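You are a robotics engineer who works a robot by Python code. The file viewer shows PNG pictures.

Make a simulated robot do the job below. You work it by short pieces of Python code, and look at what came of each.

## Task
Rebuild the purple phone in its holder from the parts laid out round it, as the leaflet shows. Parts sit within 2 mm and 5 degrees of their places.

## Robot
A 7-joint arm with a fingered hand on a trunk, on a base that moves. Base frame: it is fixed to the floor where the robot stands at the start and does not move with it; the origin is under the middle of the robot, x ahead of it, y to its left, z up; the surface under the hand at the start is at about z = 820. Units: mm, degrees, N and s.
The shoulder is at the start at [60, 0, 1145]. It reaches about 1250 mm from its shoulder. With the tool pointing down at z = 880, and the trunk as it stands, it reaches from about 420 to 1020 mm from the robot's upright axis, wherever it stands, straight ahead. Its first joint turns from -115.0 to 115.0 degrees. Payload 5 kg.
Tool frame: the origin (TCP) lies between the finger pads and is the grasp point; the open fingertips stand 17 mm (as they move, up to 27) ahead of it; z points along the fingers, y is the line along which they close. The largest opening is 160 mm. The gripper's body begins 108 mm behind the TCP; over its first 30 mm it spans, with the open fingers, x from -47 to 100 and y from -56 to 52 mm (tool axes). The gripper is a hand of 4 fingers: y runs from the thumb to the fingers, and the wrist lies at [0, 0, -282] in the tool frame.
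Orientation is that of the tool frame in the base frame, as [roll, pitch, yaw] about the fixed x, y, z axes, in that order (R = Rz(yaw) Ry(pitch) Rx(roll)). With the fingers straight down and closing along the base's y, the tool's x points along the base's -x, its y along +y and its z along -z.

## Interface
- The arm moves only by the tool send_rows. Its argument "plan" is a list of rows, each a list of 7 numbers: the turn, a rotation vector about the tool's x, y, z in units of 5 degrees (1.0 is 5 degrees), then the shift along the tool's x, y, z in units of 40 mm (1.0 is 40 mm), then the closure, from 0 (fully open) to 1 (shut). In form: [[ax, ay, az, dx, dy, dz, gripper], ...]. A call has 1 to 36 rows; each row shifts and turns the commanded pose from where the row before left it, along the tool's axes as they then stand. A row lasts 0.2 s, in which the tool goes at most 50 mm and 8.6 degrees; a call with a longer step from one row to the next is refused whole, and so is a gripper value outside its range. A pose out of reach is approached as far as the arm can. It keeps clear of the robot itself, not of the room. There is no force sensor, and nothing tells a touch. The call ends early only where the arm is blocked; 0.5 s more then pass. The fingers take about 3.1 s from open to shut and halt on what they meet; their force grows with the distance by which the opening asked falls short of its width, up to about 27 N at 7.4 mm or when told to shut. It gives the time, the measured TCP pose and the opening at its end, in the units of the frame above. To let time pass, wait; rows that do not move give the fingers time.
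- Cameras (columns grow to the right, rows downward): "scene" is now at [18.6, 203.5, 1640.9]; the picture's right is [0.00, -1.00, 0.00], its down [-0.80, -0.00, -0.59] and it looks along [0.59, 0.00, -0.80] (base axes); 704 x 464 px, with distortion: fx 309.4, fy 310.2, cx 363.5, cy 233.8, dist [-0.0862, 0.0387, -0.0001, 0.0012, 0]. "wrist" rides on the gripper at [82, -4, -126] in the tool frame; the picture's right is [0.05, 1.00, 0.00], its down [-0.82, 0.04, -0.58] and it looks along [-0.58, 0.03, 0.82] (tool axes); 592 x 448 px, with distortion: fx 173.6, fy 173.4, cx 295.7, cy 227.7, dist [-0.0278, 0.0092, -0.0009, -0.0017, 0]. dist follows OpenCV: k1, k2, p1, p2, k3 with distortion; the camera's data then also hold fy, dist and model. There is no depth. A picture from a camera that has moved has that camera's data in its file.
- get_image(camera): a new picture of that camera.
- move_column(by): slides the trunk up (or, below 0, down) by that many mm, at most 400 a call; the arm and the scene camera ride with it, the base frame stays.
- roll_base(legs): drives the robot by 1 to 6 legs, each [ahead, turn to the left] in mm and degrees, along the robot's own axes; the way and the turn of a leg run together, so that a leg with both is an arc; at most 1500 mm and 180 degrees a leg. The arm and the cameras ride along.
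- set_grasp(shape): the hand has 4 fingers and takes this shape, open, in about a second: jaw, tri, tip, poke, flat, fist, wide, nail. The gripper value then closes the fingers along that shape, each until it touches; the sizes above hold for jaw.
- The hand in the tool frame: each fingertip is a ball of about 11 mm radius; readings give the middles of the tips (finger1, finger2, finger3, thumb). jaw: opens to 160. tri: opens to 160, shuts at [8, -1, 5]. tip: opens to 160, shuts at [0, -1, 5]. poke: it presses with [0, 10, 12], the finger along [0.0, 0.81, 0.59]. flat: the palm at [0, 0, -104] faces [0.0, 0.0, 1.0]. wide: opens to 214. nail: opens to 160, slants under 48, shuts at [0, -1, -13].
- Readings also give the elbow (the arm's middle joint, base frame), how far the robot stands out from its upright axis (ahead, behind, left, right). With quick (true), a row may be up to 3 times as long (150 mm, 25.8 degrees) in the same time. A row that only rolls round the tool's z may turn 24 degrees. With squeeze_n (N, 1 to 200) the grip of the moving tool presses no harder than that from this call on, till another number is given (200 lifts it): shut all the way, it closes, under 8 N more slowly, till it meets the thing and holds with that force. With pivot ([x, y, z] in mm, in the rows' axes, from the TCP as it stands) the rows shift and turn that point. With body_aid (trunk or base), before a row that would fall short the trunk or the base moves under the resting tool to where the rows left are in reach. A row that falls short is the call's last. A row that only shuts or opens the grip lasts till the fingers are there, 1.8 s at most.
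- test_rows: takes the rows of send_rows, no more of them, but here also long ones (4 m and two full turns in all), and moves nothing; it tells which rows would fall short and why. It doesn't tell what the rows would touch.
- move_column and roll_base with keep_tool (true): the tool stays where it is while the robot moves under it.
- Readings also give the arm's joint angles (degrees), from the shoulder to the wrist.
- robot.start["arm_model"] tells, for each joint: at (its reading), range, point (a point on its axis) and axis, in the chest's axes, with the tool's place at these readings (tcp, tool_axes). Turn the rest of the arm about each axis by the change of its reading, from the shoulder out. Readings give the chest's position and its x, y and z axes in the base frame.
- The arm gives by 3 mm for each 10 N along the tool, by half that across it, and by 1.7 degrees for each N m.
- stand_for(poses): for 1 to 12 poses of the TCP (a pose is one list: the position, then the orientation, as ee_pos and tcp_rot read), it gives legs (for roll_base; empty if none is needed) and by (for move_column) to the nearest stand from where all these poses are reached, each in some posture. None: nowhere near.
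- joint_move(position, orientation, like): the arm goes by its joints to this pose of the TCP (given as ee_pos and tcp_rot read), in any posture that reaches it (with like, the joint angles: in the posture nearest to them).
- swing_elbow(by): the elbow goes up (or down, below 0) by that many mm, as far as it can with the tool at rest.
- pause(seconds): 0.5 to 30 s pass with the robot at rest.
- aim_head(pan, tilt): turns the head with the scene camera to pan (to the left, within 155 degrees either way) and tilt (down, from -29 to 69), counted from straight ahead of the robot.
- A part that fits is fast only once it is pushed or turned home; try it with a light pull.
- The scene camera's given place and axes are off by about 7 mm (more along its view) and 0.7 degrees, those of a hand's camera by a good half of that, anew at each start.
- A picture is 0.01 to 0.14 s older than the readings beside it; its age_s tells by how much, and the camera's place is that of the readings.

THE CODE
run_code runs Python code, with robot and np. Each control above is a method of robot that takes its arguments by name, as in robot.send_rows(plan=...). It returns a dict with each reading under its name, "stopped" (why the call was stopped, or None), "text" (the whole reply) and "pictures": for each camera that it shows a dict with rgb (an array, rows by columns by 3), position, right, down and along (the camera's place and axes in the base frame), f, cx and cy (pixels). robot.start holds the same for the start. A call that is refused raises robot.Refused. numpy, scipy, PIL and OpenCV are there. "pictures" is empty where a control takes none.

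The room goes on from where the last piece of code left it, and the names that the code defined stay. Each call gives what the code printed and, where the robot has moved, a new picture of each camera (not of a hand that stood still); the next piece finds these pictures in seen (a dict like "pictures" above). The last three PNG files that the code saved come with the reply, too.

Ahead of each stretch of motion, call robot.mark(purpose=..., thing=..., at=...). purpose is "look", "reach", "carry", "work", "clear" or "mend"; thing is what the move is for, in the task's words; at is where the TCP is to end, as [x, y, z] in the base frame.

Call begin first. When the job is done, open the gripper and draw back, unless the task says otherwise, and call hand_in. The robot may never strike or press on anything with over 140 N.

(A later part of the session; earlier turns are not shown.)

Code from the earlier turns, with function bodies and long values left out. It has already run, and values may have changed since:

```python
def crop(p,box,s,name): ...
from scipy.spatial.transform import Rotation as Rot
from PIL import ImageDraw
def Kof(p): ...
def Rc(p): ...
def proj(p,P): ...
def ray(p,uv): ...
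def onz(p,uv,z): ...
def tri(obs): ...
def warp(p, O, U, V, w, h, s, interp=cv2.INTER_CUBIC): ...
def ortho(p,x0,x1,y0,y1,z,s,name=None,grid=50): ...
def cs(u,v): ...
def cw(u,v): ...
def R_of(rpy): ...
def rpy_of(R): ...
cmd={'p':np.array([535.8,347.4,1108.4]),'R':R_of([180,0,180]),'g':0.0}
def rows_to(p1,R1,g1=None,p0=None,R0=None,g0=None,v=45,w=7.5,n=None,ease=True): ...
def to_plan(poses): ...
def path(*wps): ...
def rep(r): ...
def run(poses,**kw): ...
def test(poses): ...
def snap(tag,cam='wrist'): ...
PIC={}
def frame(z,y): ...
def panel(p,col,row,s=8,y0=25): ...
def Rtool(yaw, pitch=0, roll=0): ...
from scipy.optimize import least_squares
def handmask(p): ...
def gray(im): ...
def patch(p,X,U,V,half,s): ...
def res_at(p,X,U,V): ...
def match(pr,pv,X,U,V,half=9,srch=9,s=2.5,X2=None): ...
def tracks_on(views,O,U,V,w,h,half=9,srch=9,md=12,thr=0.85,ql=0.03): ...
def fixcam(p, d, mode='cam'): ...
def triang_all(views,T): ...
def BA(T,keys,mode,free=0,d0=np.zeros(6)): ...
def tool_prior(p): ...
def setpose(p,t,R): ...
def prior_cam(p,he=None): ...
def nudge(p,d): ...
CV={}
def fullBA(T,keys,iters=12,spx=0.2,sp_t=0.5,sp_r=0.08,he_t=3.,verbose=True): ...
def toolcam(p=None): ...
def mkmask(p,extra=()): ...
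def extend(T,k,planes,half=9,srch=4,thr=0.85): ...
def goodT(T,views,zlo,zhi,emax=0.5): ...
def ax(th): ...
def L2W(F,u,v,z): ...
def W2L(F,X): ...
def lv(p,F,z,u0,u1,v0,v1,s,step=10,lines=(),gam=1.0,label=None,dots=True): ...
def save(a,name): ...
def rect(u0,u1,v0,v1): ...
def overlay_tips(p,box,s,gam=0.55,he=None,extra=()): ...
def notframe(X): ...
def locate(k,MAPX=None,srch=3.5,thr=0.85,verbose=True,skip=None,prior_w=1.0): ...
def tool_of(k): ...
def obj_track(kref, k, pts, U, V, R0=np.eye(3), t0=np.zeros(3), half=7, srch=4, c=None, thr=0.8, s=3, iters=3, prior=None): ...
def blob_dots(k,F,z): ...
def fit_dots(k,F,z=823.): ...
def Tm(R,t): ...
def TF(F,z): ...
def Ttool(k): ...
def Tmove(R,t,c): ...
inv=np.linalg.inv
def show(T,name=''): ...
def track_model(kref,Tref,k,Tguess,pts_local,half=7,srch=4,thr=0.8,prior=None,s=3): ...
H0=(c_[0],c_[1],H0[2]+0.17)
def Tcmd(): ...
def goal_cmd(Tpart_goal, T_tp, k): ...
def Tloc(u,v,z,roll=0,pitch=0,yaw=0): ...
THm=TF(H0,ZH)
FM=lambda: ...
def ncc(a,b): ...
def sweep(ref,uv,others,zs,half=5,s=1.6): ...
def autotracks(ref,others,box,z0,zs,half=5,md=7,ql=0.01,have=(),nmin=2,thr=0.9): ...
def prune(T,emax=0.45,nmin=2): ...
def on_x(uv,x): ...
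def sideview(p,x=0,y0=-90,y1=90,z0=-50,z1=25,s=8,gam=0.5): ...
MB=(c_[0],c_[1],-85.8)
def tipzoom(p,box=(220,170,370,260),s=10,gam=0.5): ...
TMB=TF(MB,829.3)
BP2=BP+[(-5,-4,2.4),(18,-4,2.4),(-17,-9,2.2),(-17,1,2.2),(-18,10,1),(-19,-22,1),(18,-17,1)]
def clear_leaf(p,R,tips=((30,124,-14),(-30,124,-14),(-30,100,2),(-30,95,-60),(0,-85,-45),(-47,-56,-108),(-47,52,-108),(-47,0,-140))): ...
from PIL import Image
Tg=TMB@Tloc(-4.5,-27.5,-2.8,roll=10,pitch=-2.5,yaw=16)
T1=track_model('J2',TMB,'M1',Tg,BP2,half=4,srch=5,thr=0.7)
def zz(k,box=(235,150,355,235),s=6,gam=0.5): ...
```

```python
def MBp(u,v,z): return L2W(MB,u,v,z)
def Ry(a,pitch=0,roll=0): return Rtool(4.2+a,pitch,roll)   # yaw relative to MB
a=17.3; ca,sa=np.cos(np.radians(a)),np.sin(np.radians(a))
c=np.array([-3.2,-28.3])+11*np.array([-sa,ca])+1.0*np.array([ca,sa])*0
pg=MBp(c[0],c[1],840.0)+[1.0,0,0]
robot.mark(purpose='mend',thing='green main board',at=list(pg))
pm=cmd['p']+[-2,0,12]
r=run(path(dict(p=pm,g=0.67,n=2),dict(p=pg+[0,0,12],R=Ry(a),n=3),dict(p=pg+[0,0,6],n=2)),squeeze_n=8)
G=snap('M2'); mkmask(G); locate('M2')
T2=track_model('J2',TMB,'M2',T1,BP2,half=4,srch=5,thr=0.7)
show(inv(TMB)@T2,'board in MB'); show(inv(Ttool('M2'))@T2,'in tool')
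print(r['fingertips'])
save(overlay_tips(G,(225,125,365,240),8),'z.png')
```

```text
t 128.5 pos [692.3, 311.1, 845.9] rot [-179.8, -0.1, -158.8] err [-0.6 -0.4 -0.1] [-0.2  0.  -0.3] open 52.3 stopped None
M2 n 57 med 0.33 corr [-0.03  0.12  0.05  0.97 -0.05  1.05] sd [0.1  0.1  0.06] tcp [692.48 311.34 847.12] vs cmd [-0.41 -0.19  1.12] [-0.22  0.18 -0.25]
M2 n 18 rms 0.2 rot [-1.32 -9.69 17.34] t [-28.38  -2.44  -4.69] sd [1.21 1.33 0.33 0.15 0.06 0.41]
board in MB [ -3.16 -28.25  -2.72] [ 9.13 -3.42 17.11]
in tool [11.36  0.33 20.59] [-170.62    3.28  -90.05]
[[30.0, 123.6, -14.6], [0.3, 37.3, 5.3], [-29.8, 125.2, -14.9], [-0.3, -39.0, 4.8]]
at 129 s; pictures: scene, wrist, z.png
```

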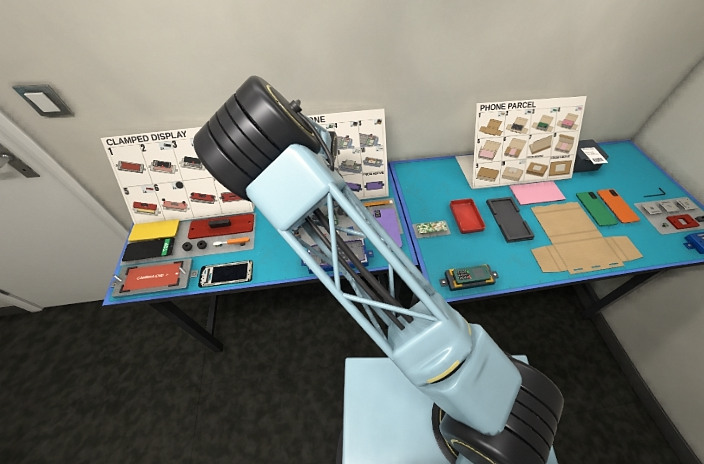

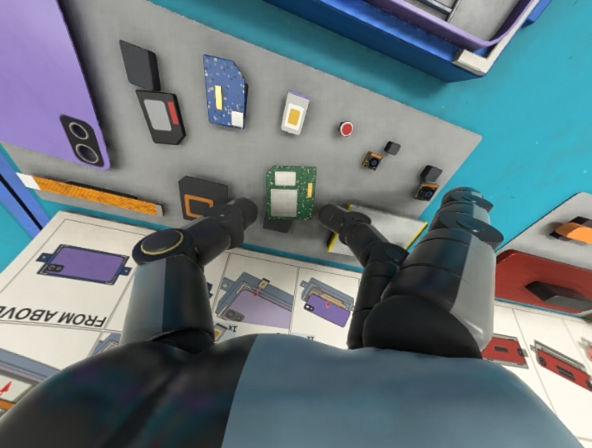

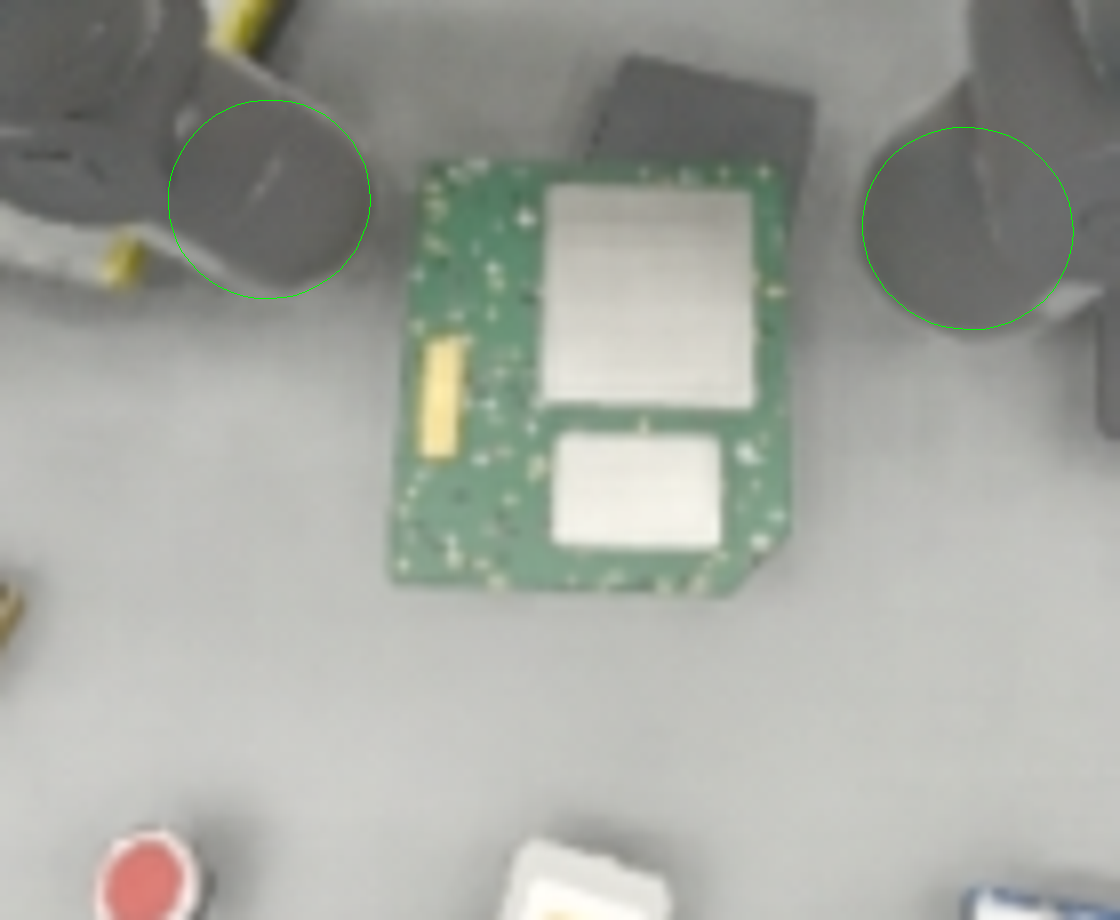

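```python
for k in CV:
    if k in PIC and 'cmd' in PIC[k] and k not in('W0',):
        t,R=tool_of(k); p=PIC[k]
        print(k,p['shape'],p['opening'],'cmd z %.1f true %.2f d %.2f'%(p['cmd'][0][2],t[2],t[2]-p['cmd'][0][2]),'dxy',np.round((t-p['cmd'][0])[:2],1),'ee',p['ee_pos'][2],'rot',np.round(np.degrees(Rot.from_matrix(R@p['cmd'][1].T).as_rotvec()),2),'cmdR',np.round(Rot.from_matrix(p['cmd'][1]).as_euler('xyz',degrees=True),1))
```

```text
A jaw 160.1 cmd z 1071.4 true 1069.38 d -2.03 dxy [ 0.2 -0.2] ee 1070.1 rot [0.   0.3  0.17] cmdR [ 180.    60.  -171.7]
B jaw 160.1 cmd z 970.2 true 969.02 d -1.23 dxy [-0.8 -0.5] ee 968.9 rot [0.   0.23 0.14] cmdR [ 180.    60.  -171.7]
C jaw 160.1 cmd z 901.2 true 900.35 d -0.84 dxy [0.4 0.1] ee 901.3 rot [ 0.19 -0.21  0.41] cmdR [-180.   38. -172.]
D jaw 160.1 cmd z 883.5 true 883.10 d -0.41 dxy [-0.8  0.5] ee 882.6 rot [-0.32  0.07 -0.2 ] cmdR [ 180.   18. -172.]
E jaw 99.0 cmd z 885.0 true 884.83 d -0.17 dxy [0.1 0.3] ee 883.7 rot [-0.12 -0.07 -0.1 ] cmdR [ 180.     0.  -173.7]
F1 jaw 88.0 cmd z 839.0 true 839.26 d 0.26 dxy [-0.1 -0.9] ee 839.8 rot [-0.04 -0.06 -0.17] cmdR [-180.     0.  -173.6]
F2 jaw 88.0 cmd z 839.0 true 839.61 d 0.61 dxy [-0.5 -0.8] ee 839.8 rot [-0.06 -0.02 -0.3 ] cmdR [-180.     0.  -173.6]
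F3 jaw 87.5 cmd z 838.2 true 838.85 d 0.65 dxy [-0.2 -0.4] ee 839.6 rot [ 0.25 -0.14 -0.1 ] cmdR [ 180.    0. -172.]
G jaw 53.3 cmd z 883.2 true 883.46 d 0.26 dxy [ 0.5 -0.5] ee 882.7 rot [ 0.04 -0.09 -0.06] cmdR [ 180.    0. -172.]
F4 jaw 85.9 cmd z 834.8 true 838.75 d 3.95 dxy [ 0.  -0.8] ee 836.7 rot [ 0.58  0.02 -0.08] cmdR [ 180.    0. -172.]
G2 jaw 60.8 cmd z 852.8 true 852.67 d -0.13 dxy [ 0.6 -0.3] ee 852.5 rot [ 0.04 -0.09 -0.05] cmdR [ 180.    0. -172.]
F5 jaw 80.8 cmd z 836.0 true 838.55 d 2.55 dxy [-0.1 -1. ] ee 837.0 rot [ 0.14 -0.13 -0.14] cmdR [ 179.5    0.  -172. ]
F6 jaw 74.1 cmd z 836.0 true 838.65 d 2.65 dxy [-0.2 -1.2] ee 837.1 rot [ 0.11 -0.17 -0.13] cmdR [ 179.5    0.  -172. ]
G3 jaw 70.6 cmd z 838.5 true 838.99 d 0.49 dxy [-0.  -0.8] ee 837.4 rot [ 0.13 -0.14 -0.08] cmdR [ 179.5    0.  -172. ]
G3b jaw 70.6 cmd z 838.5 true 838.99 d 0.49 dxy [-0.  -0.8] ee 837.4 rot [ 0.13 -0.14 -0.08] cmdR [ 179.5    0.  -172. ]
G4 jaw 67.3 cmd z 842.5 true 842.94 d 0.44 dxy [-0.1 -0.9] ee 842.7 rot [-0.04 -0.17 -0.06] cmdR [ 179.5    0.  -172. ]
G5 jaw 61.8 cmd z 842.5 true 843.98 d 1.48 dxy [-0.  -0.8] ee 843.0 rot [-0.03 -0.16 -0.09] cmdR [ 179.5    0.  -172. ]
G6 jaw 69.5 cmd z 839.0 true 840.08 d 1.08 dxy [ 0.6 -0.3] ee 840.3 rot [-0.04 -0.25 -0.09] cmdR [ 179.5    0.  -172. ]
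G7 tri 158.4 cmd z 852.0 true 851.32 d -0.68 dxy [-0.1 -0.3] ee 851.4 rot [ 0.06 -0.03 -0.19] cmdR [-180.     0.  -172.4]
G8 tri 90.7 cmd z 833.2 true 832.69 d -0.51 dxy [ 0.2 -1.4] ee 833.8 rot [-0.09 -0.24 -0.22] cmdR [ 179.    -3.  -172.4]
G9 tri 70.1 cmd z 833.2 true 832.66 d -0.54 dxy [ 0.3 -1. ] ee 831.2 rot [-0.09 -0.33 -0.3 ] cmdR [ 179.    -3.  -172.4]
G10 tri 69.8 cmd z 839.2 true 839.21 d 0.01 dxy [ 0.3 -0.9] ee 839.3 rot [ 0.08 -0.07 -0.14] cmdR [ 179.    -3.  -172.4]
G11 tri 69.8 cmd z 839.2 true 839.24 d 0.04 dxy [ 0.1 -0.8] ee 839.4 rot [ 0.08 -0.06 -0.13] cmdR [ 179.    -3.  -172.4]
H1 tri 69.8 cmd z 869.9 true 870.28 d 0.36 dxy [0.9 0.1] ee 869.4 rot [ 0.15  0.13 -0.25] cmdR [178.4  -1.3  96.5]
H2 tri 69.8 cmd z 869.2 true 869.85 d 0.69 dxy [ 0.7 -0.5] ee 868.5 rot [-0.05 -0.01 -0.19] cmdR [178.2  -3.9  96.9]
H3 tri 69.8 cmd z 862.6 true 862.77 d 0.21 dxy [ 0.5 -0.5] ee 861.9 rot [-0.1  -0.08 -0.16] cmdR [178.2  -3.9  96.9]
H4 tri 69.8 cmd z 859.8 true 861.24 d 1.48 dxy [ 0.5 -0.6] ee 861.0 rot [-0.18 -0.04 -0.2 ] cmdR [178.2  -3.9  96.9]
H5 tri 86.2 cmd z 859.8 true 859.84 d 0.08 dxy [ 0.8 -0.1] ee 857.4 rot [-0.16 -0.04 -0.15] cmdR [178.2  -3.9  96.9]
H6 tri 13.9 cmd z 860.0 true 866.60 d 6.60 dxy [ 1.4 -0.1] ee 867.0 rot [ 0.29 -0.02 -0.32] cmdR [180.    0.   98.4]
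I2 nail 158.9 cmd z 893.0 true 894.05 d 1.05 dxy [ 0.2 -0.6] ee 894.2 rot [-0.01  0.21 -0.23] cmdR [-180.     0.  -171.7]
I1 tri 71.9 cmd z 893.0 true 894.13 d 1.13 dxy [ 0.2 -0.3] ee 894.3 rot [-0.02  0.23 -0.14] cmdR [-180.     0.  -171.7]
J1 nail 56.6 cmd z 862.0 true 862.81 d 0.81 dxy [-0.2 -0.7] ee 862.9 rot [0.34 0.32 0.07] cmdR [-180.    0. -176.]
J1b nail 56.6 cmd z 862.0 true 862.80 d 0.80 dxy [-0.2 -0.7] ee 862.9 rot [0.34 0.31 0.07] cmdR [-180.    0. -176.]
J2 nail 46.1 cmd z 843.0 true 843.45 d 0.45 dxy [ 0.3 -0.2] ee 842.4 rot [ 0.28  0.41 -0.14] cmdR [-180.     0.  -175.8]
J3 nail 46.5 cmd z 826.6 true 827.65 d 1.05 dxy [-0.5 -1.1] ee 827.1 rot [ 0.49  0.38 -0.27] cmdR [-180.     0.  -175.8]
J4 nail 30.8 cmd z 826.6 true 828.57 d 1.97 dxy [-1.   0.2] ee 828.0 rot [ 0.73  0.47 -0.14] cmdR [-180.     0.  -175.8]
J5 nail 6.0 cmd z 840.6 true 840.91 d 0.31 dxy [-0.2 -0.7] ee 840.8 rot [0.24 0.12 0.02] cmdR [-180.     0.  -175.8]
J6 nail 6.0 cmd z 840.6 true 840.91 d 0.31 dxy [-0.2 -0.7] ee 840.8 rot [0.25 0.12 0.01] cmdR [-180.     0.  -175.8]
J7 nail 0.2 cmd z 862.6 true 862.67 d 0.07 dxy [-0.8  0.4] ee 861.8 rot [ 0.06 -0.02 -0.03] cmdR [-180.     0.  -175.8]
K1 nail 11.6 cmd z 830.8 true 831.93 d 1.13 dxy [-0.2 -0. ] ee 831.5 rot [-0.08  0.04 -0.01] cmdR [ 178.     0.  -175.8]
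K2 nail 11.6 cmd z 830.8 true 831.59 d 0.79 dxy [-1.   0.7] ee 830.7 rot [-0.01  0.02 -0.01] cmdR [ 178.     0.  -175.8]
K3 nail 12.1 cmd z 829.7 true 831.38 d 1.68 dxy [-1.1  0.1] ee 830.2 rot [ 0.28  0.02 -0.13] cmdR [-178.5   -3.  -173.8]
K4 nail 12.7 cmd z 829.7 true 831.49 d 1.79 dxy [-0.4  0.6] ee 830.8 rot [ 0.29  0.02 -0.18] cmdR [-178.5   -3.  -173.8]
K5 nail 41.0 cmd z 834.6 true 835.23 d 0.63 dxy [-0.7 -0.5] ee 834.5 rot [-0.04  0.12 -0.14] cmdR [ 175.     0.  -169.8]
K6 nail 42.0 cmd z 834.6 true 835.37 d 0.77 dxy [-1.   0.1] ee 834.3 rot [-0.07  0.18 -0.12] cmdR [ 175.     0.  -169.8]
K7 nail 47.6 cmd z 835.0 true 835.56 d 0.56 dxy [-0.6  0.4] ee 835.1 rot [ 0.05  0.16 -0.2 ] cmdR [ 178.5    0.  -173.8]
K8 nail 47.5 cmd z 825.9 true 827.05 d 1.15 dxy [-0.6 -0.1] ee 826.7 rot [ 0.27  0.2  -0.12] cmdR [ 178.7    0.  -172.9]
K9 nail 30.4 cmd z 825.9 true 828.06 d 2.16 dxy [-1.   0.4] ee 827.1 rot [0.53 0.29 0.05] cmdR [ 178.7    0.  -172.9]
K10 nail 30.4 cmd z 825.9 true 829.32 d 3.42 dxy [-0.8  0.1] ee 827.1 rot [ 0.38  0.14 -0.05] cmdR [ 178.7    0.  -172.9]
K11 nail 48.2 cmd z 839.9 true 840.39 d 0.49 dxy [-0.6 -0.6] ee 839.2 rot [ 0.18  0.13 -0.09] cmdR [ 178.7    0.  -172.9]
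K12 nail 48.0 cmd z 824.2 true 826.15 d 1.95 dxy [-0.2  0.5] ee 824.9 rot [ 0.08 -0.09  0.06] cmdR [ 178.5   -6.  -173.8]
K13 nail 47.4 cmd z 824.2 true 825.91 d 1.71 dxy [-0.8  1. ] ee 824.6 rot [-0.17 -0.15  0.05] cmdR [ 178.5   -6.  -173.8]
K14 nail 47.3 cmd z 824.0 true 825.73 d 1.73 dxy [-0.3  0.3] ee 825.0 rot [ 0.22  0.32 -0.  ] cmdR [ 179.7   -7.5 -173.8]
K15 nail 38.8 cmd z 824.0 true 825.70 d 1.70 dxy [-0.4  1. ] ee 825.0 rot [ 0.44  0.42 -0.07] cmdR [ 179.7   -7.5 -173.8]
K16 nail 21.5 cmd z 842.0 true 842.73 d 0.73 dxy [-0.8 -0.1] ee 841.9 rot [ 0.21  0.26 -0.07] cmdR [ 179.7   -7.5 -173.8]
L1 tip 61.5 cmd z 856.0 true 856.93 d 0.93 dxy [-0.7 -0.1] ee 855.4 rot [ 0.17  0.16 -0.02] cmdR [-180.     0.  -175.8]
L2 tip 48.8 cmd z 838.3 true 840.63 d 2.33 dxy [-0.9  0.2] ee 840.8 rot [ 0.01  0.28 -0.06] cmdR [ 180.     0.  -176.3]
L3 tip 41.0 cmd z 840.4 true 840.96 d 0.56 dxy [-1.  -0.3] ee 839.4 rot [-0.15  0.17 -0.02] cmdR [-180.     0.  -170.8]
L4 tip 40.5 cmd z 840.4 true 841.60 d 1.20 dxy [-0.7  0.3] ee 840.9 rot [-0.1   0.19 -0.01] cmdR [-180.     0.  -170.8]
L5 tip 48.4 cmd z 839.6 true 840.38 d 0.78 dxy [-0.7  0.4] ee 839.5 rot [-0.03  0.27  0.16] cmdR [-180.     0.  -175.3]
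M1 tip 37.9 cmd z 839.8 true 840.74 d 0.94 dxy [-1.1  0.2] ee 840.2 rot [-0.1   0.32  0.17] cmdR [-180.     0.  -175.3]
M2 tip 52.3 cmd z 846.0 true 847.12 d 1.12 dxy [-0.4 -0.2] ee 845.9 rot [-0.22  0.18 -0.25] cmdR [-180.     0.  -158.5]
at 129 s; pictures: none, as the robot has not moved
```

```python
p_s=MBp(4.6,-62.0,839.9)+[0.5,0,0]
p_e=MBp(-3.0,-47.0,839.9)+[0.7,0,0]
robot.mark(purpose='mend',thing='green main board',at=list(p_e))
r=run(path(dict(p=cmd['p']+[-8,-2,8],n=1),dict(p=p_s+[0,0,10],g=0.965,n=4),dict(p=p_s,n=2),dict(p=p_e,R=Ry(0),n=7)),squeeze_n=8)
G=snap('M3'); mkmask(G); locate('M3')
print(r['fingertips'])
save(np.hstack([lv('M3',MB,828,-50,50,-70,30,6,gam=0.7),lv('M2',MB,828,-50,50,-70,30,6,gam=0.7)]),'z2.png')
```

```text
t 132.1 pos [663.4, 305.5, 842.7] rot [179.8, -0.3, -175.8] err [-0.3 -0.4  2.8] [ 0.2  0.3 -0. ] open 5.3 stopped None
M3 n 52 med 0.29 corr [ 0.13  0.07  0.15  0.28 -0.37 -0.31] sd [0.1  0.14 0.08] tcp [663.27 305.8  842.5 ] vs cmd [-0.46 -0.13  2.6 ] [0.3  0.43 0.14]
[[29.7, 125.7, -14.8], [-0.3, 12.8, 5.3], [-29.9, 124.6, -15.5], [0.2, -14.7, 4.3]]
at 132 s; pictures: scene, wrist, z2.png
```

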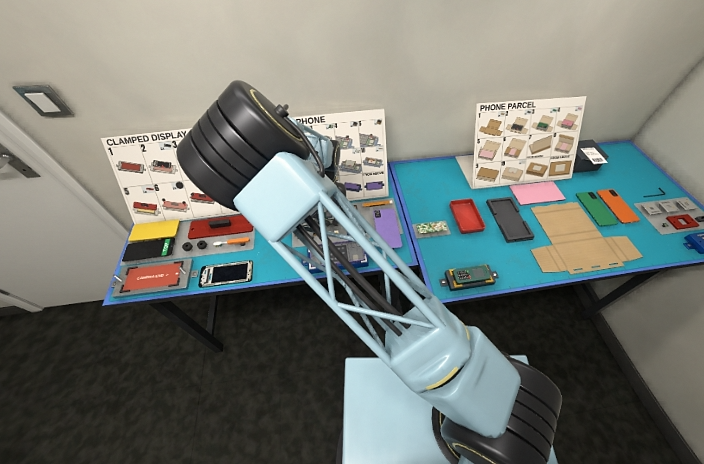

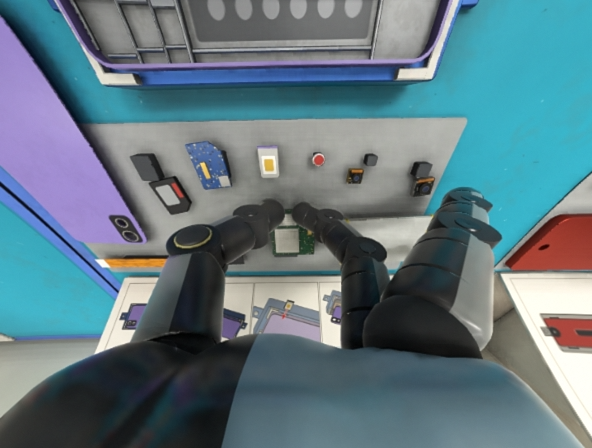

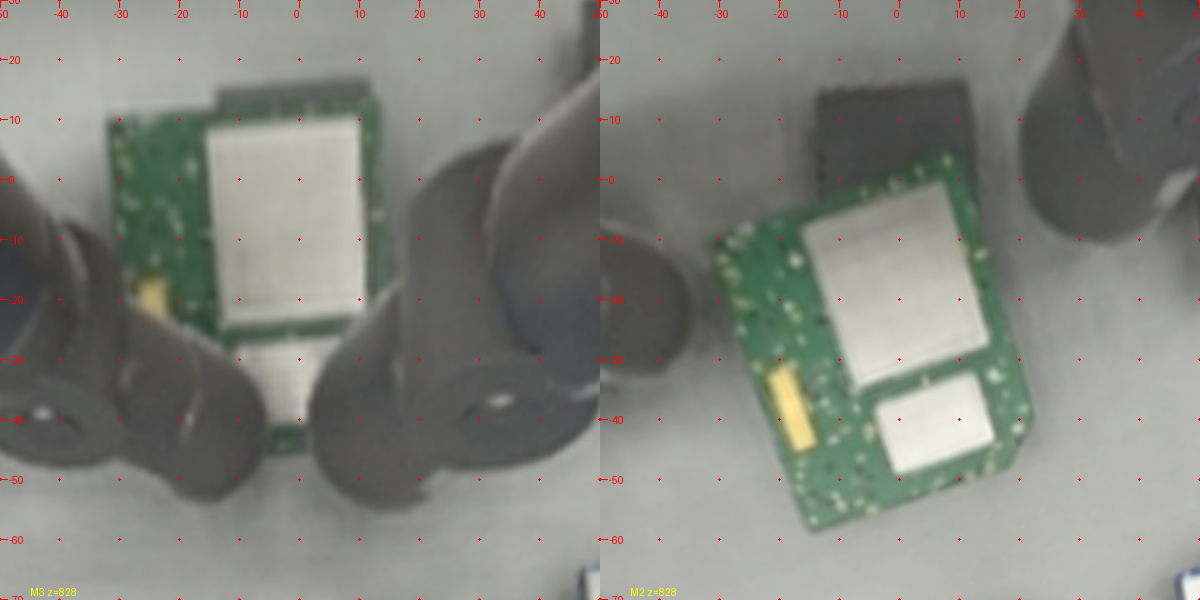

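```python
print(BP2)
Tg=TMB@Tloc(-8,-20,-1.9,roll=13,pitch=0,yaw=3)
pts=[q for q in BP2 if q[1]>-3]
T3=track_model('J2',TMB,'M3',Tg,pts,half=4,srch=5,thr=0.7)
show(inv(TMB)@T3,'board in MB'); show(inv(Ttool('M3'))@T3,'in tool')
for q in [(-21.6,-24.6,0),(14,-24.6,0),(21.6,-17,0),(21.6,24.6,0),(-21.6,24.6,0),(-21.6,11.5,0),(21.6,11.5,0)]:
    print(q,np.round((inv(TMB)@T3@np.r_[q,1])[:3]+[0,0,829.3],1))
save(overlay_tips(G,(240,180,350,270),10),'z.png')
```

```text
[(-15, -18, 1.0), (-8, -19, 1.0), (-16, -8, 1.0), (-9, -10, 1.0), (16, -12, 1.0), (13, -20, 1.0), (-2, -20, 1.0), (-3, -19, 2.4), (14, -19, 2.4), (14, -8, 2.4), (-3, -8, 2.4), (-5, -4, 2.4), (18, -4, 2.4), (-17, -9, 2.2), (-17, 1, 2.2), (-18, 10, 1), (-19, -22, 1), (18, -17, 1)]
M3 n 1 rms 0.0 rot [  1.29 -12.91   3.06] t [-21.23   5.83  -0.33] sd [nan nan nan nan nan -0.]
board in MB [ -7.13 -19.3   -1.53] [ 1.298e+01 -1.000e-02  3.080e+00]
in tool [-27.57   4.12  14.56] [-166.64    0.36  -92.94]
(-21.6, -24.6, 0) [-27.4 -44.4 822.2]
(14, -24.6, 0) [  8.1 -42.5 822.3]
(21.6, -17, 0) [ 15.3 -34.7 824. ]
(21.6, 24.6, 0) [ 13.2   5.8 833.3]
(-21.6, 24.6, 0) [-30.    3.5 833.3]
(-21.6, 11.5, 0) [-29.3  -9.3 830.4]
(21.6, 11.5, 0) [ 13.8  -7.  830.4]
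at 132 s; pictures: z.png
```

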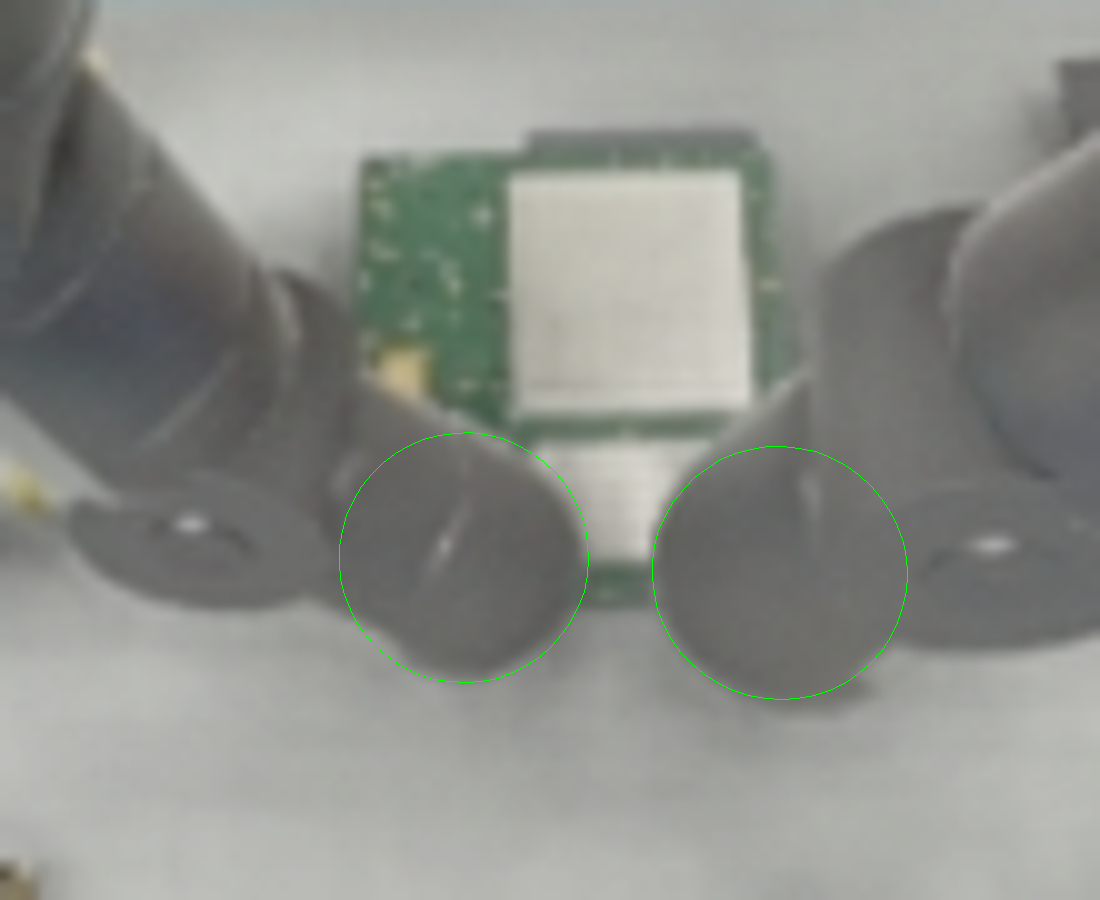

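```python
save(np.hstack([lv(k,MB,829.3,-35,25,-35,25,8,step=5,gam=0.6) for k in('K1','J7','M2')]),'z2.png')
save(np.hstack([lv('M3',MB,z,-40,25,-50,20,8,step=5,gam=0.6) for z in(823,834)]),'z.png')
```

```text
at 132 s; pictures: z2.png, z.png
```

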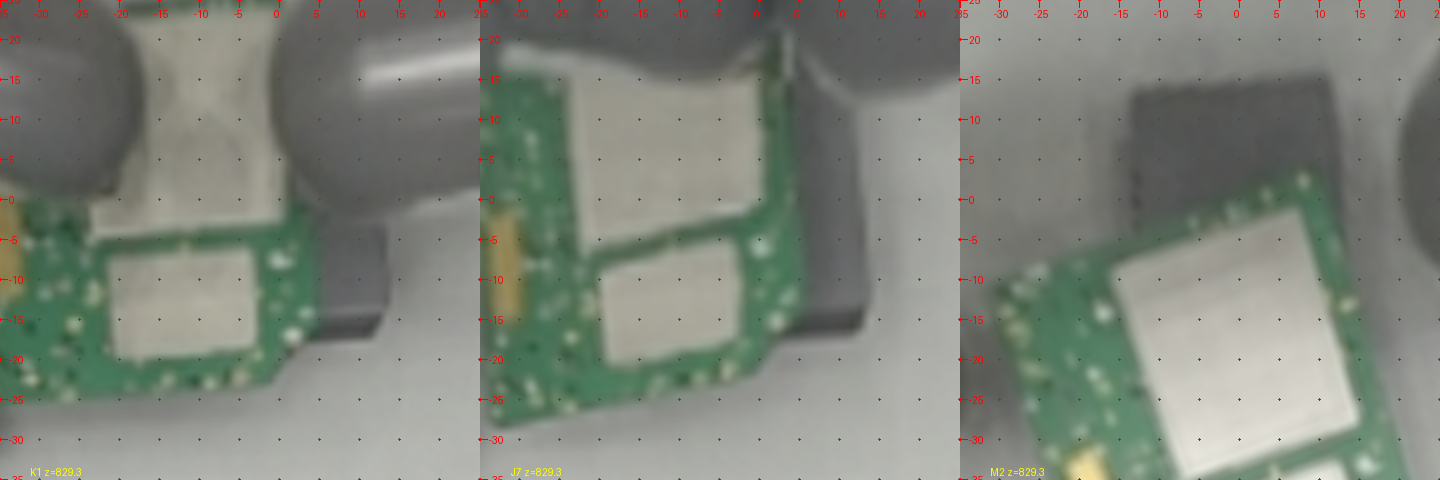

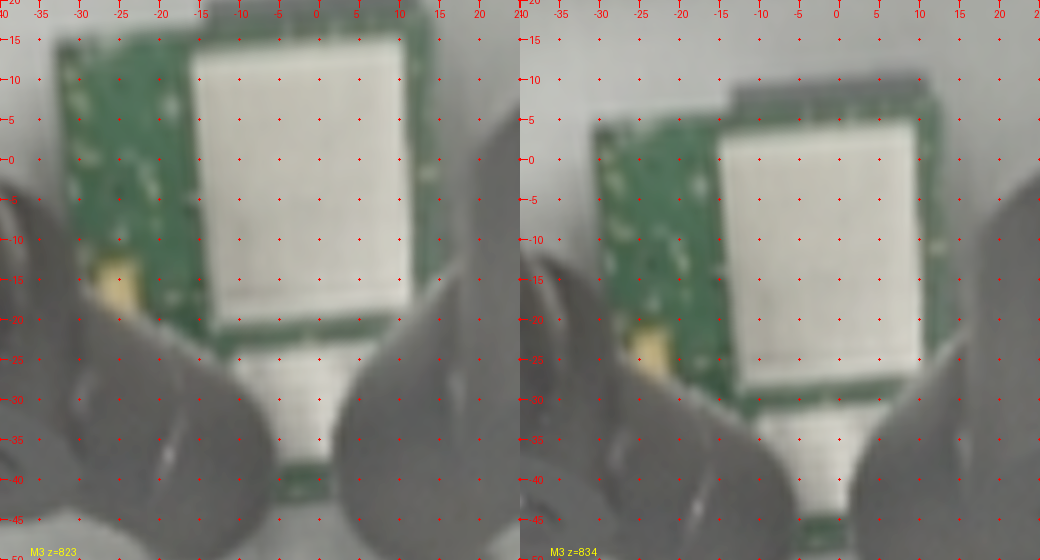

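```python
pg=MBp(-7.7,-9.1,839.9)+[0.6,0,0]
robot.mark(purpose='reach',thing='green main board',at=list(pg))
r=run(path(dict(p=MBp(-4,-48,850),g=0.88,n=2),dict(p=MBp(-6.5,-30,853),g=0.68,R=Ry(3),n=3),dict(p=pg+[0,0,6],n=2),dict(p=pg+[0,0,1.5],n=1)),squeeze_n=8)
G=snap('M4'); mkmask(G); locate('M4')
T4=track_model('J2',TMB,'M4',TMB@Tloc(-7.1,-19.6,-1.3,roll=15,yaw=3),BP2,half=4,srch=5,thr=0.7)
show(inv(TMB)@T4,'board in MB'); show(inv(Ttool('M4'))@T4,'in tool')
print(r['fingertips'])
save(overlay_tips(G,(225,140,365,250),8),'z.png')
```

```text
t 134.1 pos [699.8, 313.2, 841.6] rot [180.0, -0.2, -173.1] err [-1.3 -0.2  0.2] [-0.   0.2 -0.3] open 49.4 stopped None
M4 n 66 med 0.29 corr [-0.04  0.21  0.05  0.73 -0.13  0.16] sd [0.1  0.09 0.05] tcp [700.18 313.22 841.52] vs cmd [-0.9  -0.17  0.12] [-0.    0.47 -0.21]
M4 n 18 rms 0.21 rot [ -0.12 -13.62   4.12] t [-19.8    5.06  -4.16] sd [1.37 1.82 0.35 0.15 0.05 0.37]
board in MB [ -7.33 -19.2   -1.38] [13.52 -1.59  3.95]
in tool [ 9.68  0.24 13.68] [-166.01    1.66  -91.15]
[[29.7, 125.7, -14.8], [0.4, 35.7, 6.0], [-29.9, 124.6, -15.5], [0.1, -38.3, 3.7]]
at 134 s; pictures: scene, wrist, z.png
```

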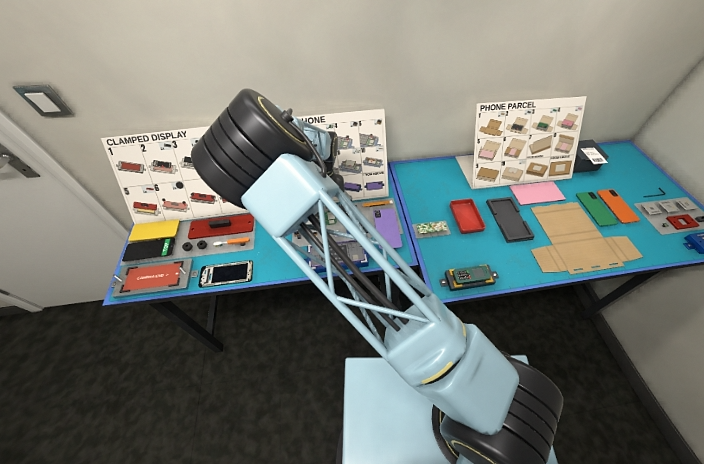

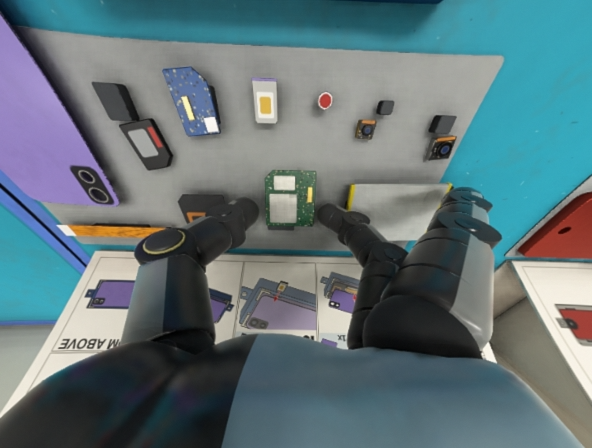

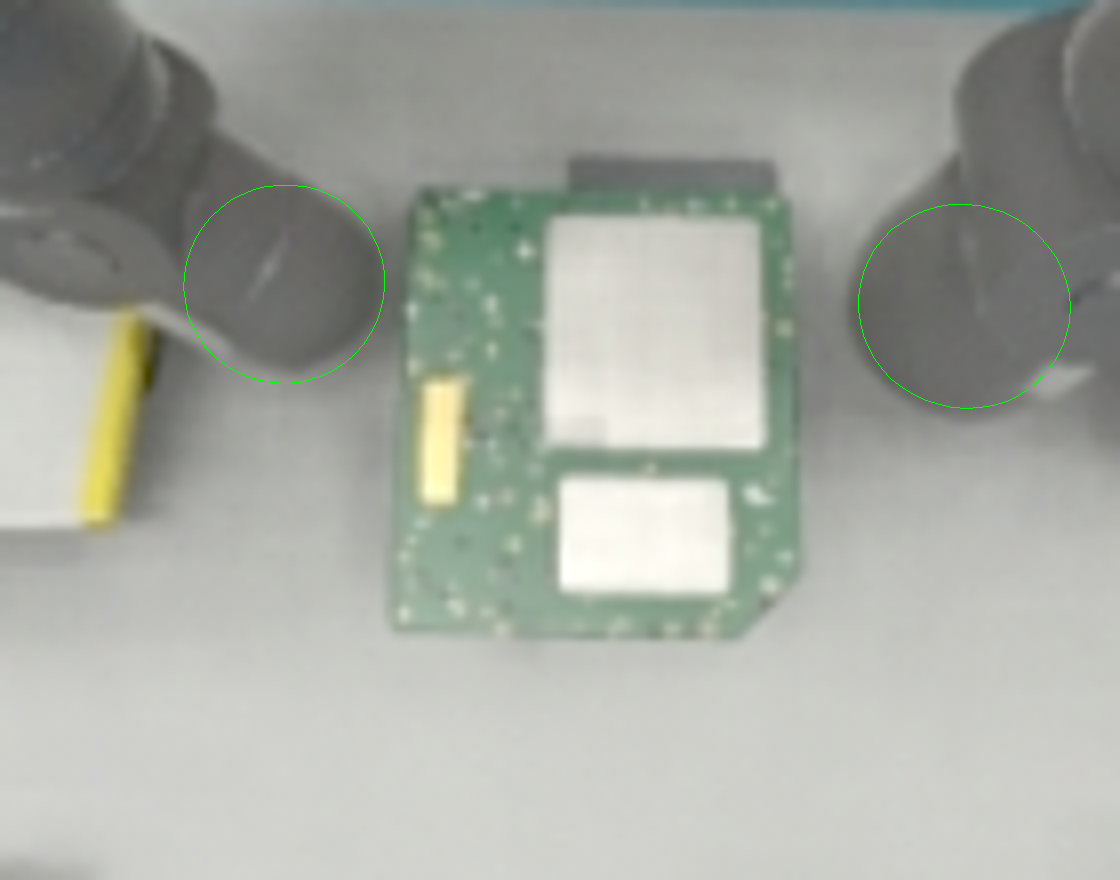

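```python
pg=cmd['p']+np.array([1.6,0.4,0]); pg[2]=839.9
r=run(path(dict(p=pg,R=Ry(4),g=0.71,n=2),dict(g=0.765,n=4),dict(n=3)),squeeze_n=2.5)
G=snap('M5'); mkmask(G); locate('M5')
T5=track_model('J2',TMB,'M5',T4,BP2,half=4,srch=5,thr=0.7)
show(inv(TMB)@T5,'board in MB'); show(inv(Ttool('M5'))@T5,'in tool')
print(r['fingertips'])
save(overlay_tips(G,(225,140,365,250),8),'z.png')
```

```text
t 136.7 pos [702.6, 314.3, 839.6] rot [-180.0, -0.3, -172.1] err [-0.1  0.5 -0.3] [-0.   0.3 -0.3] open 40.8 stopped None
M5 n 60 med 0.28 corr [ 0.03  0.07  0.08  0.35 -0.38  0.59] sd [0.1  0.1  0.06] tcp [702.15 313.66 840.95] vs cmd [-0.52 -0.13  1.05] [-0.02  0.36 -0.19]
M5 n 18 rms 0.18 rot [  1.15 -10.97   1.98] t [-20.37   4.24  -3.48] sd [1.39 1.44 0.32 0.14 0.05 0.37]
board in MB [ -6.12 -19.84  -1.27] [11.03  0.16  2.  ]
in tool [12.44 -0.9  12.99] [-1.6861e+02 -1.4000e-01 -8.8190e+01]
[[29.9, 114.9, -7.5], [0.3, 29.8, 6.2], [-29.0, 118.1, -9.0], [0.3, -32.6, 4.3]]
at 137 s; pictures: scene, wrist, z.png
```

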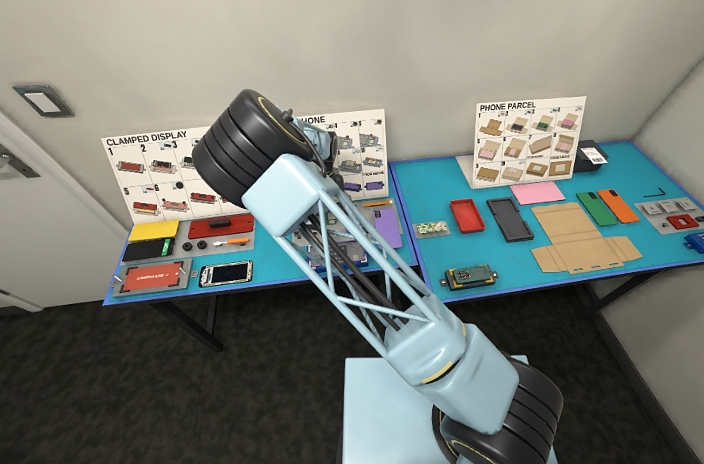

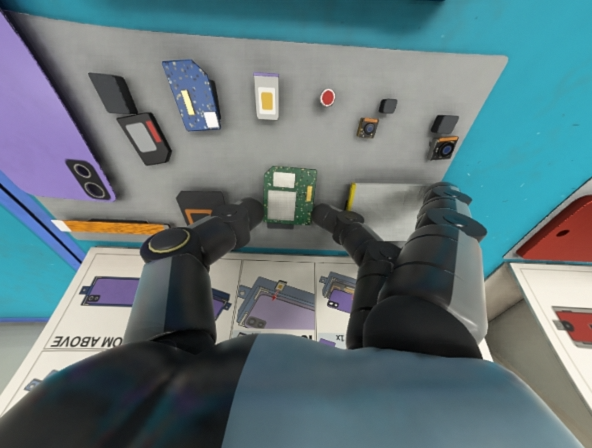

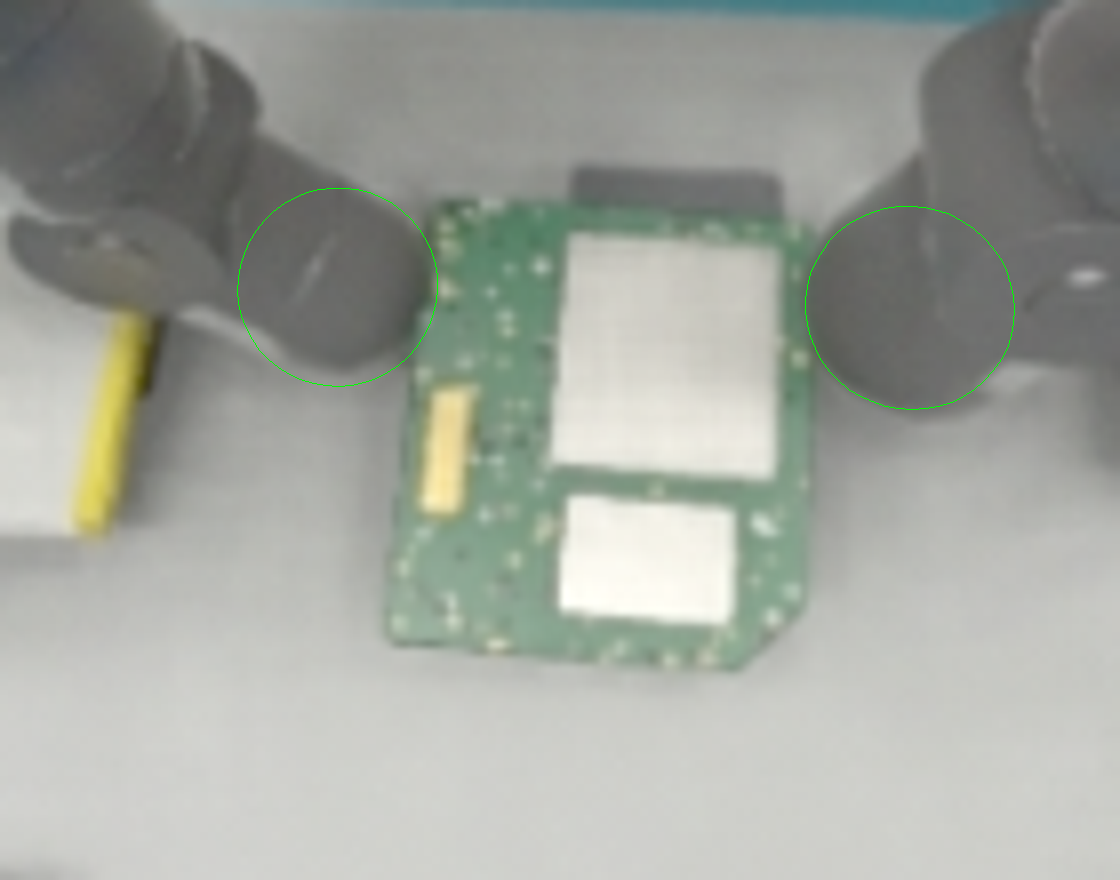

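```python
robot.mark(purpose='carry',thing='green main board',at=list(cmd['p']+[0,0,12]))
r=run(path(dict(p=cmd['p']+[0,0,12],n=3)))
G=snap('M6'); print(r['fingertips'])
```

```text
t 137.9 pos [701.8, 313.4, 851.6] rot [179.9, -0.3, -172.1] err [-0.9 -0.4 -0.3] [ 0.1  0.3 -0.3] open 40.6 stopped None
[[29.9, 114.9, -7.5], [-0.1, 31.0, 6.1], [-29.0, 118.1, -9.0], [0.3, -32.6, 4.3]]
at 138 s; pictures: scene, wrist
```

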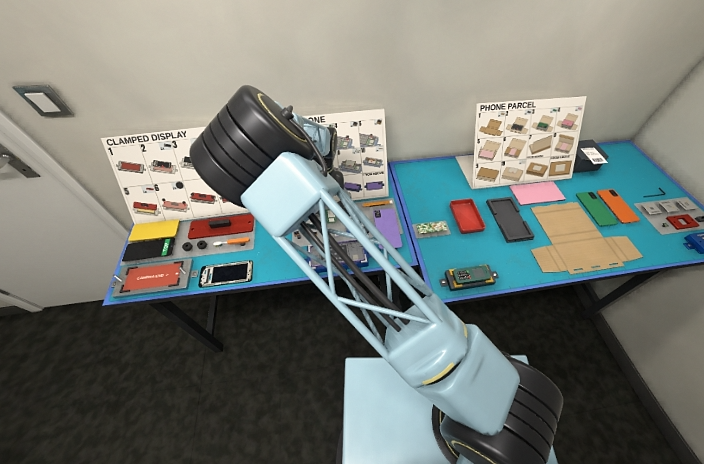

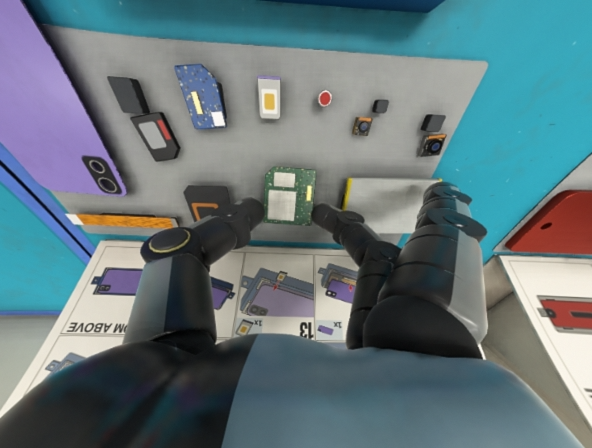

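```python
mkmask(G); locate('M6')
Tg=Ttool('M6')@inv(Ttool('M5'))@T5
T6=track_model('J2',TMB,'M6',Tg,BP2,half=4,srch=5,thr=0.7)
show(inv(TMB)@T6,'board in MB'); show(inv(Ttool('M6'))@T6,'in tool')
save(overlay_tips(G,(225,140,365,250),8),'z.png')
```

```text
M6 n 66 med 0.27 corr [0.04 0.04 0.09 0.37 0.05 0.62] sd [0.1  0.09 0.06] tcp [702.   313.58 853.32] vs cmd [-0.68 -0.21  1.42] [ 0.08  0.35 -0.17]
M6 n 16 rms 0.19 rot [  1.66 -13.08   2.25] t [-19.16   4.52   4.86] sd [1.72 3.84 0.41 0.17 0.05 0.45]
board in MB [ -6.37 -18.64   7.5 ] [13.18  0.44  2.31]
in tool [11.05 -0.7  16.58] [-166.48   -0.31  -88.48]
at 138 s; pictures: z.png
```

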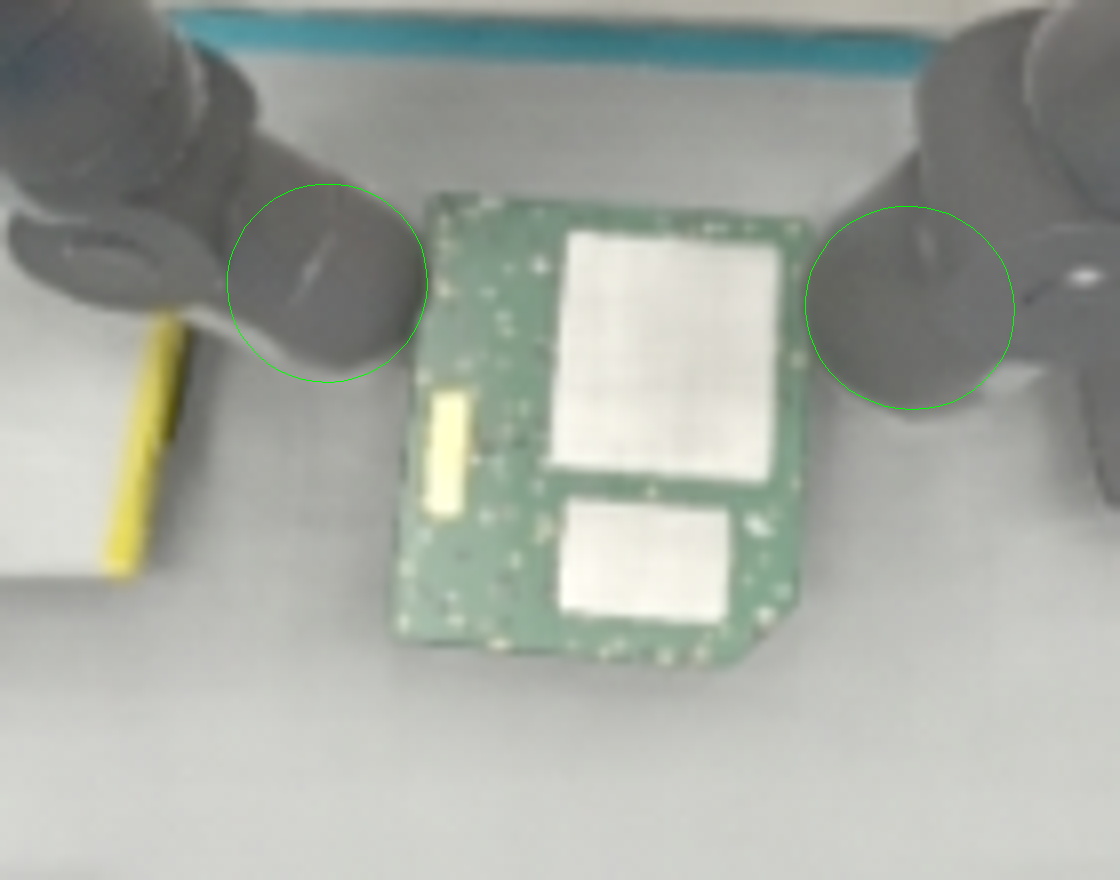

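```python
from scipy.ndimage import map_coordinates, gaussian_filter
def gray(k,sig=0.6):
    p=CV[k] if isinstance(k,str) else k
    g=p['rgb'].astype(float); return np.stack([gaussian_filter(g[...,i],sig) for i in range(3)],-1)
def samp(img,u): return np.stack([map_coordinates(img[...,i],[u[:,1],u[:,0]],order=1,mode='nearest') for i in range(img.shape[-1])],-1)
def dense_track(kref,Tref,k,Tg,grid,hmap,valid=None,hp=6,prior=None,verbose=True):
    # grid: (us,vs) in part coords ; hmap(u,v)->z
    UU,VV=np.meshgrid(*grid); ZZ=hmap(UU,VV); ok=np.isfinite(ZZ)
    if valid is not None: ok&=valid(UU,VV)
    P=np.stack([UU,VV,np.nan_to_num(ZZ)],-1).reshape(-1,3); w=ok.astype(float)
    def feat(img,c,T):
        a=samp(img,proj(c,P@T[:3,:3].T+T[:3,3])).reshape(UU.shape+(3,)); a=np.log(a+25)
        lo=np.stack([gaussian_filter(a[...,i]*w,hp) for i in range(3)],-1)/(gaussian_filter(w,hp)[...,None]+1e-9)
        return (a-lo)[ok]
    T=Tg.copy()
    for sig in(1.2,0.6):
        A=feat(gray(kref,sig),CV[kref],Tref); img=gray(k,sig); A/=A.std()
        def f(d):
            B=feat(img,CV[k],T@Tloc(d[0],d[1],d[2],d[3],d[4],d[5])); e=(B/B.std()-A).ravel()
            return e if prior is None else np.r_[e,d/np.array(prior)*3]
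        s=least_squares(f,np.zeros(6),loss='soft_l1',f_scale=0.4,diff_step=None,x_scale=[1,1,2,4,4,2],jac=lambda d:np.stack([(f(d+h)-f(d-h))/(2*h.max()) for h in np.diag([.1,.1,.2,.4,.4,.2])],1),max_nfev=25)
        T=T@Tloc(*s.x)
    if verbose: print('dense',k,'rms %.3f'%np.sqrt(np.mean(s.fun**2)))
    return T
def hB(u,v):
    z=np.ones_like(u); z[(u>-6.5)&(u<18)&(v>-4)&(v<22)]=2.4; z[(u>-3.5)&(u<14.5)&(v>-19.5)&(v<-7.5)]=2.4; z[(u>-19)&(u<-15)&(v>-10)&(v<2)]=2.2
    z[(u-v>14+24.6+1.5)]=np.nan; return z
gB=(np.arange(-23,23.1,.6),np.arange(-26,26.1,.6))
vB=lambda u,v:~((np.abs(u)>17)&(v>-2)&(v<24))
G=snap('M7'); mkmask(G); locate('M7')
TT={}
for k,Tg in(('M4',T4),('M5',T5),('M6',T6),('M7',T6)):
    TT[k]=dense_track('J2',TMB,k,Tg,gB,hB,vB); show(inv(Ttool(k))@TT[k],k+' in tool'); show(inv(TMB)@TT[k],'   MB')
print(G['opening'])
```

```text
M7 n 67 med 0.29 corr [0.04 0.03 0.08 0.31 0.06 0.59] sd [0.1  0.09 0.06] tcp [701.98 313.59 853.31] vs cmd [-0.69 -0.2   1.41] [ 0.09  0.33 -0.18]
dense M4 rms 0.445
M4 in tool [10.16  0.24 12.51] [-163.73   -0.56  -91.66]
   MB [ -7.3  -19.68  -0.21] [15.81  0.63  4.44]
dense M5 rms 0.413
M5 in tool [12.89 -0.85 11.82] [-166.21   -2.33  -88.71]
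   MB [ -6.14 -20.29  -0.09] [13.43  2.35  2.5 ]
dense M6 rms 0.548
M6 in tool [12.34 -0.62 13.16] [-159.06   -6.59  -90.82]
   MB [ -6.36 -19.92  10.93] [20.6   6.73  4.61]
dense M7 rms 0.550
M7 in tool [12.34 -0.62 13.15] [-159.09   -6.62  -90.84]
   MB [ -6.37 -19.93  10.92] [20.59  6.75  4.62]
40.6
at 138 s; pictures: none, as the robot has not moved
```

```python
show(THm,'THm')
T5t=inv(Ttool('M5'))@TT['M5']@Tloc(0,0,0,pitch=-2.0)
T5t[2,3]+=0.8
pv=np.array([0,12.9,2.0])
def droop(Tt,da): return Tt@Tloc(*pv)@Tloc(0,0,0,roll=da)@Tloc(*(-pv))
Ttp=droop(T5t,7.5); show(Ttp,'in tool model')
TH=TF(H0,0)
def board_goal(tilt,du=0,vn=-35.5,z=849.8): return TH@Tloc(58.25+du,vn,z,roll=tilt)@Tloc(0,24.65,0)
pc,Rcg=goal_cmd(board_goal(14,vn=-35.0),Ttp,'M7')
print(pc,Rot.from_matrix(Rcg).as_euler('xyz',degrees=True), W2L(H0,pc))
robot.mark(purpose='carry',thing='green main board',at=list(pc))
p0=cmd['p']
ps=path(dict(p=p0+[-25,-10,30],n=2),dict(p=pc+[25,10,28],R=Rcg,v=28),dict(p=pc+[0,0,14],n=3))
r=run(ps)
G=snap('M8'); print(r['fingertips'])
```

```text
THm [533.94 278.18 845.6 ] [  0.     0.   -81.63]
in tool model [12.13 -0.87 14.15] [-158.72   -0.38  -88.24]
[545.60502454 222.4669518  866.84881697] [-179.73358414   -6.97301562 -169.6730112 ] [ 56.815476     3.42680126 866.84881697]
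t 140.7 pos [546.1, 222.7, 881.7] rot [-179.9, -6.9, -169.8] err [0.5 0.2 0.9] [ 0.2 -0.  -0.1] open 38.1 stopped None
[[29.4, 122.2, -12.9], [0.2, 29.4, 6.3], [-29.2, 124.5, -14.9], [-0.2, -32.9, 3.7]]
at 141 s; pictures: scene, wrist
```

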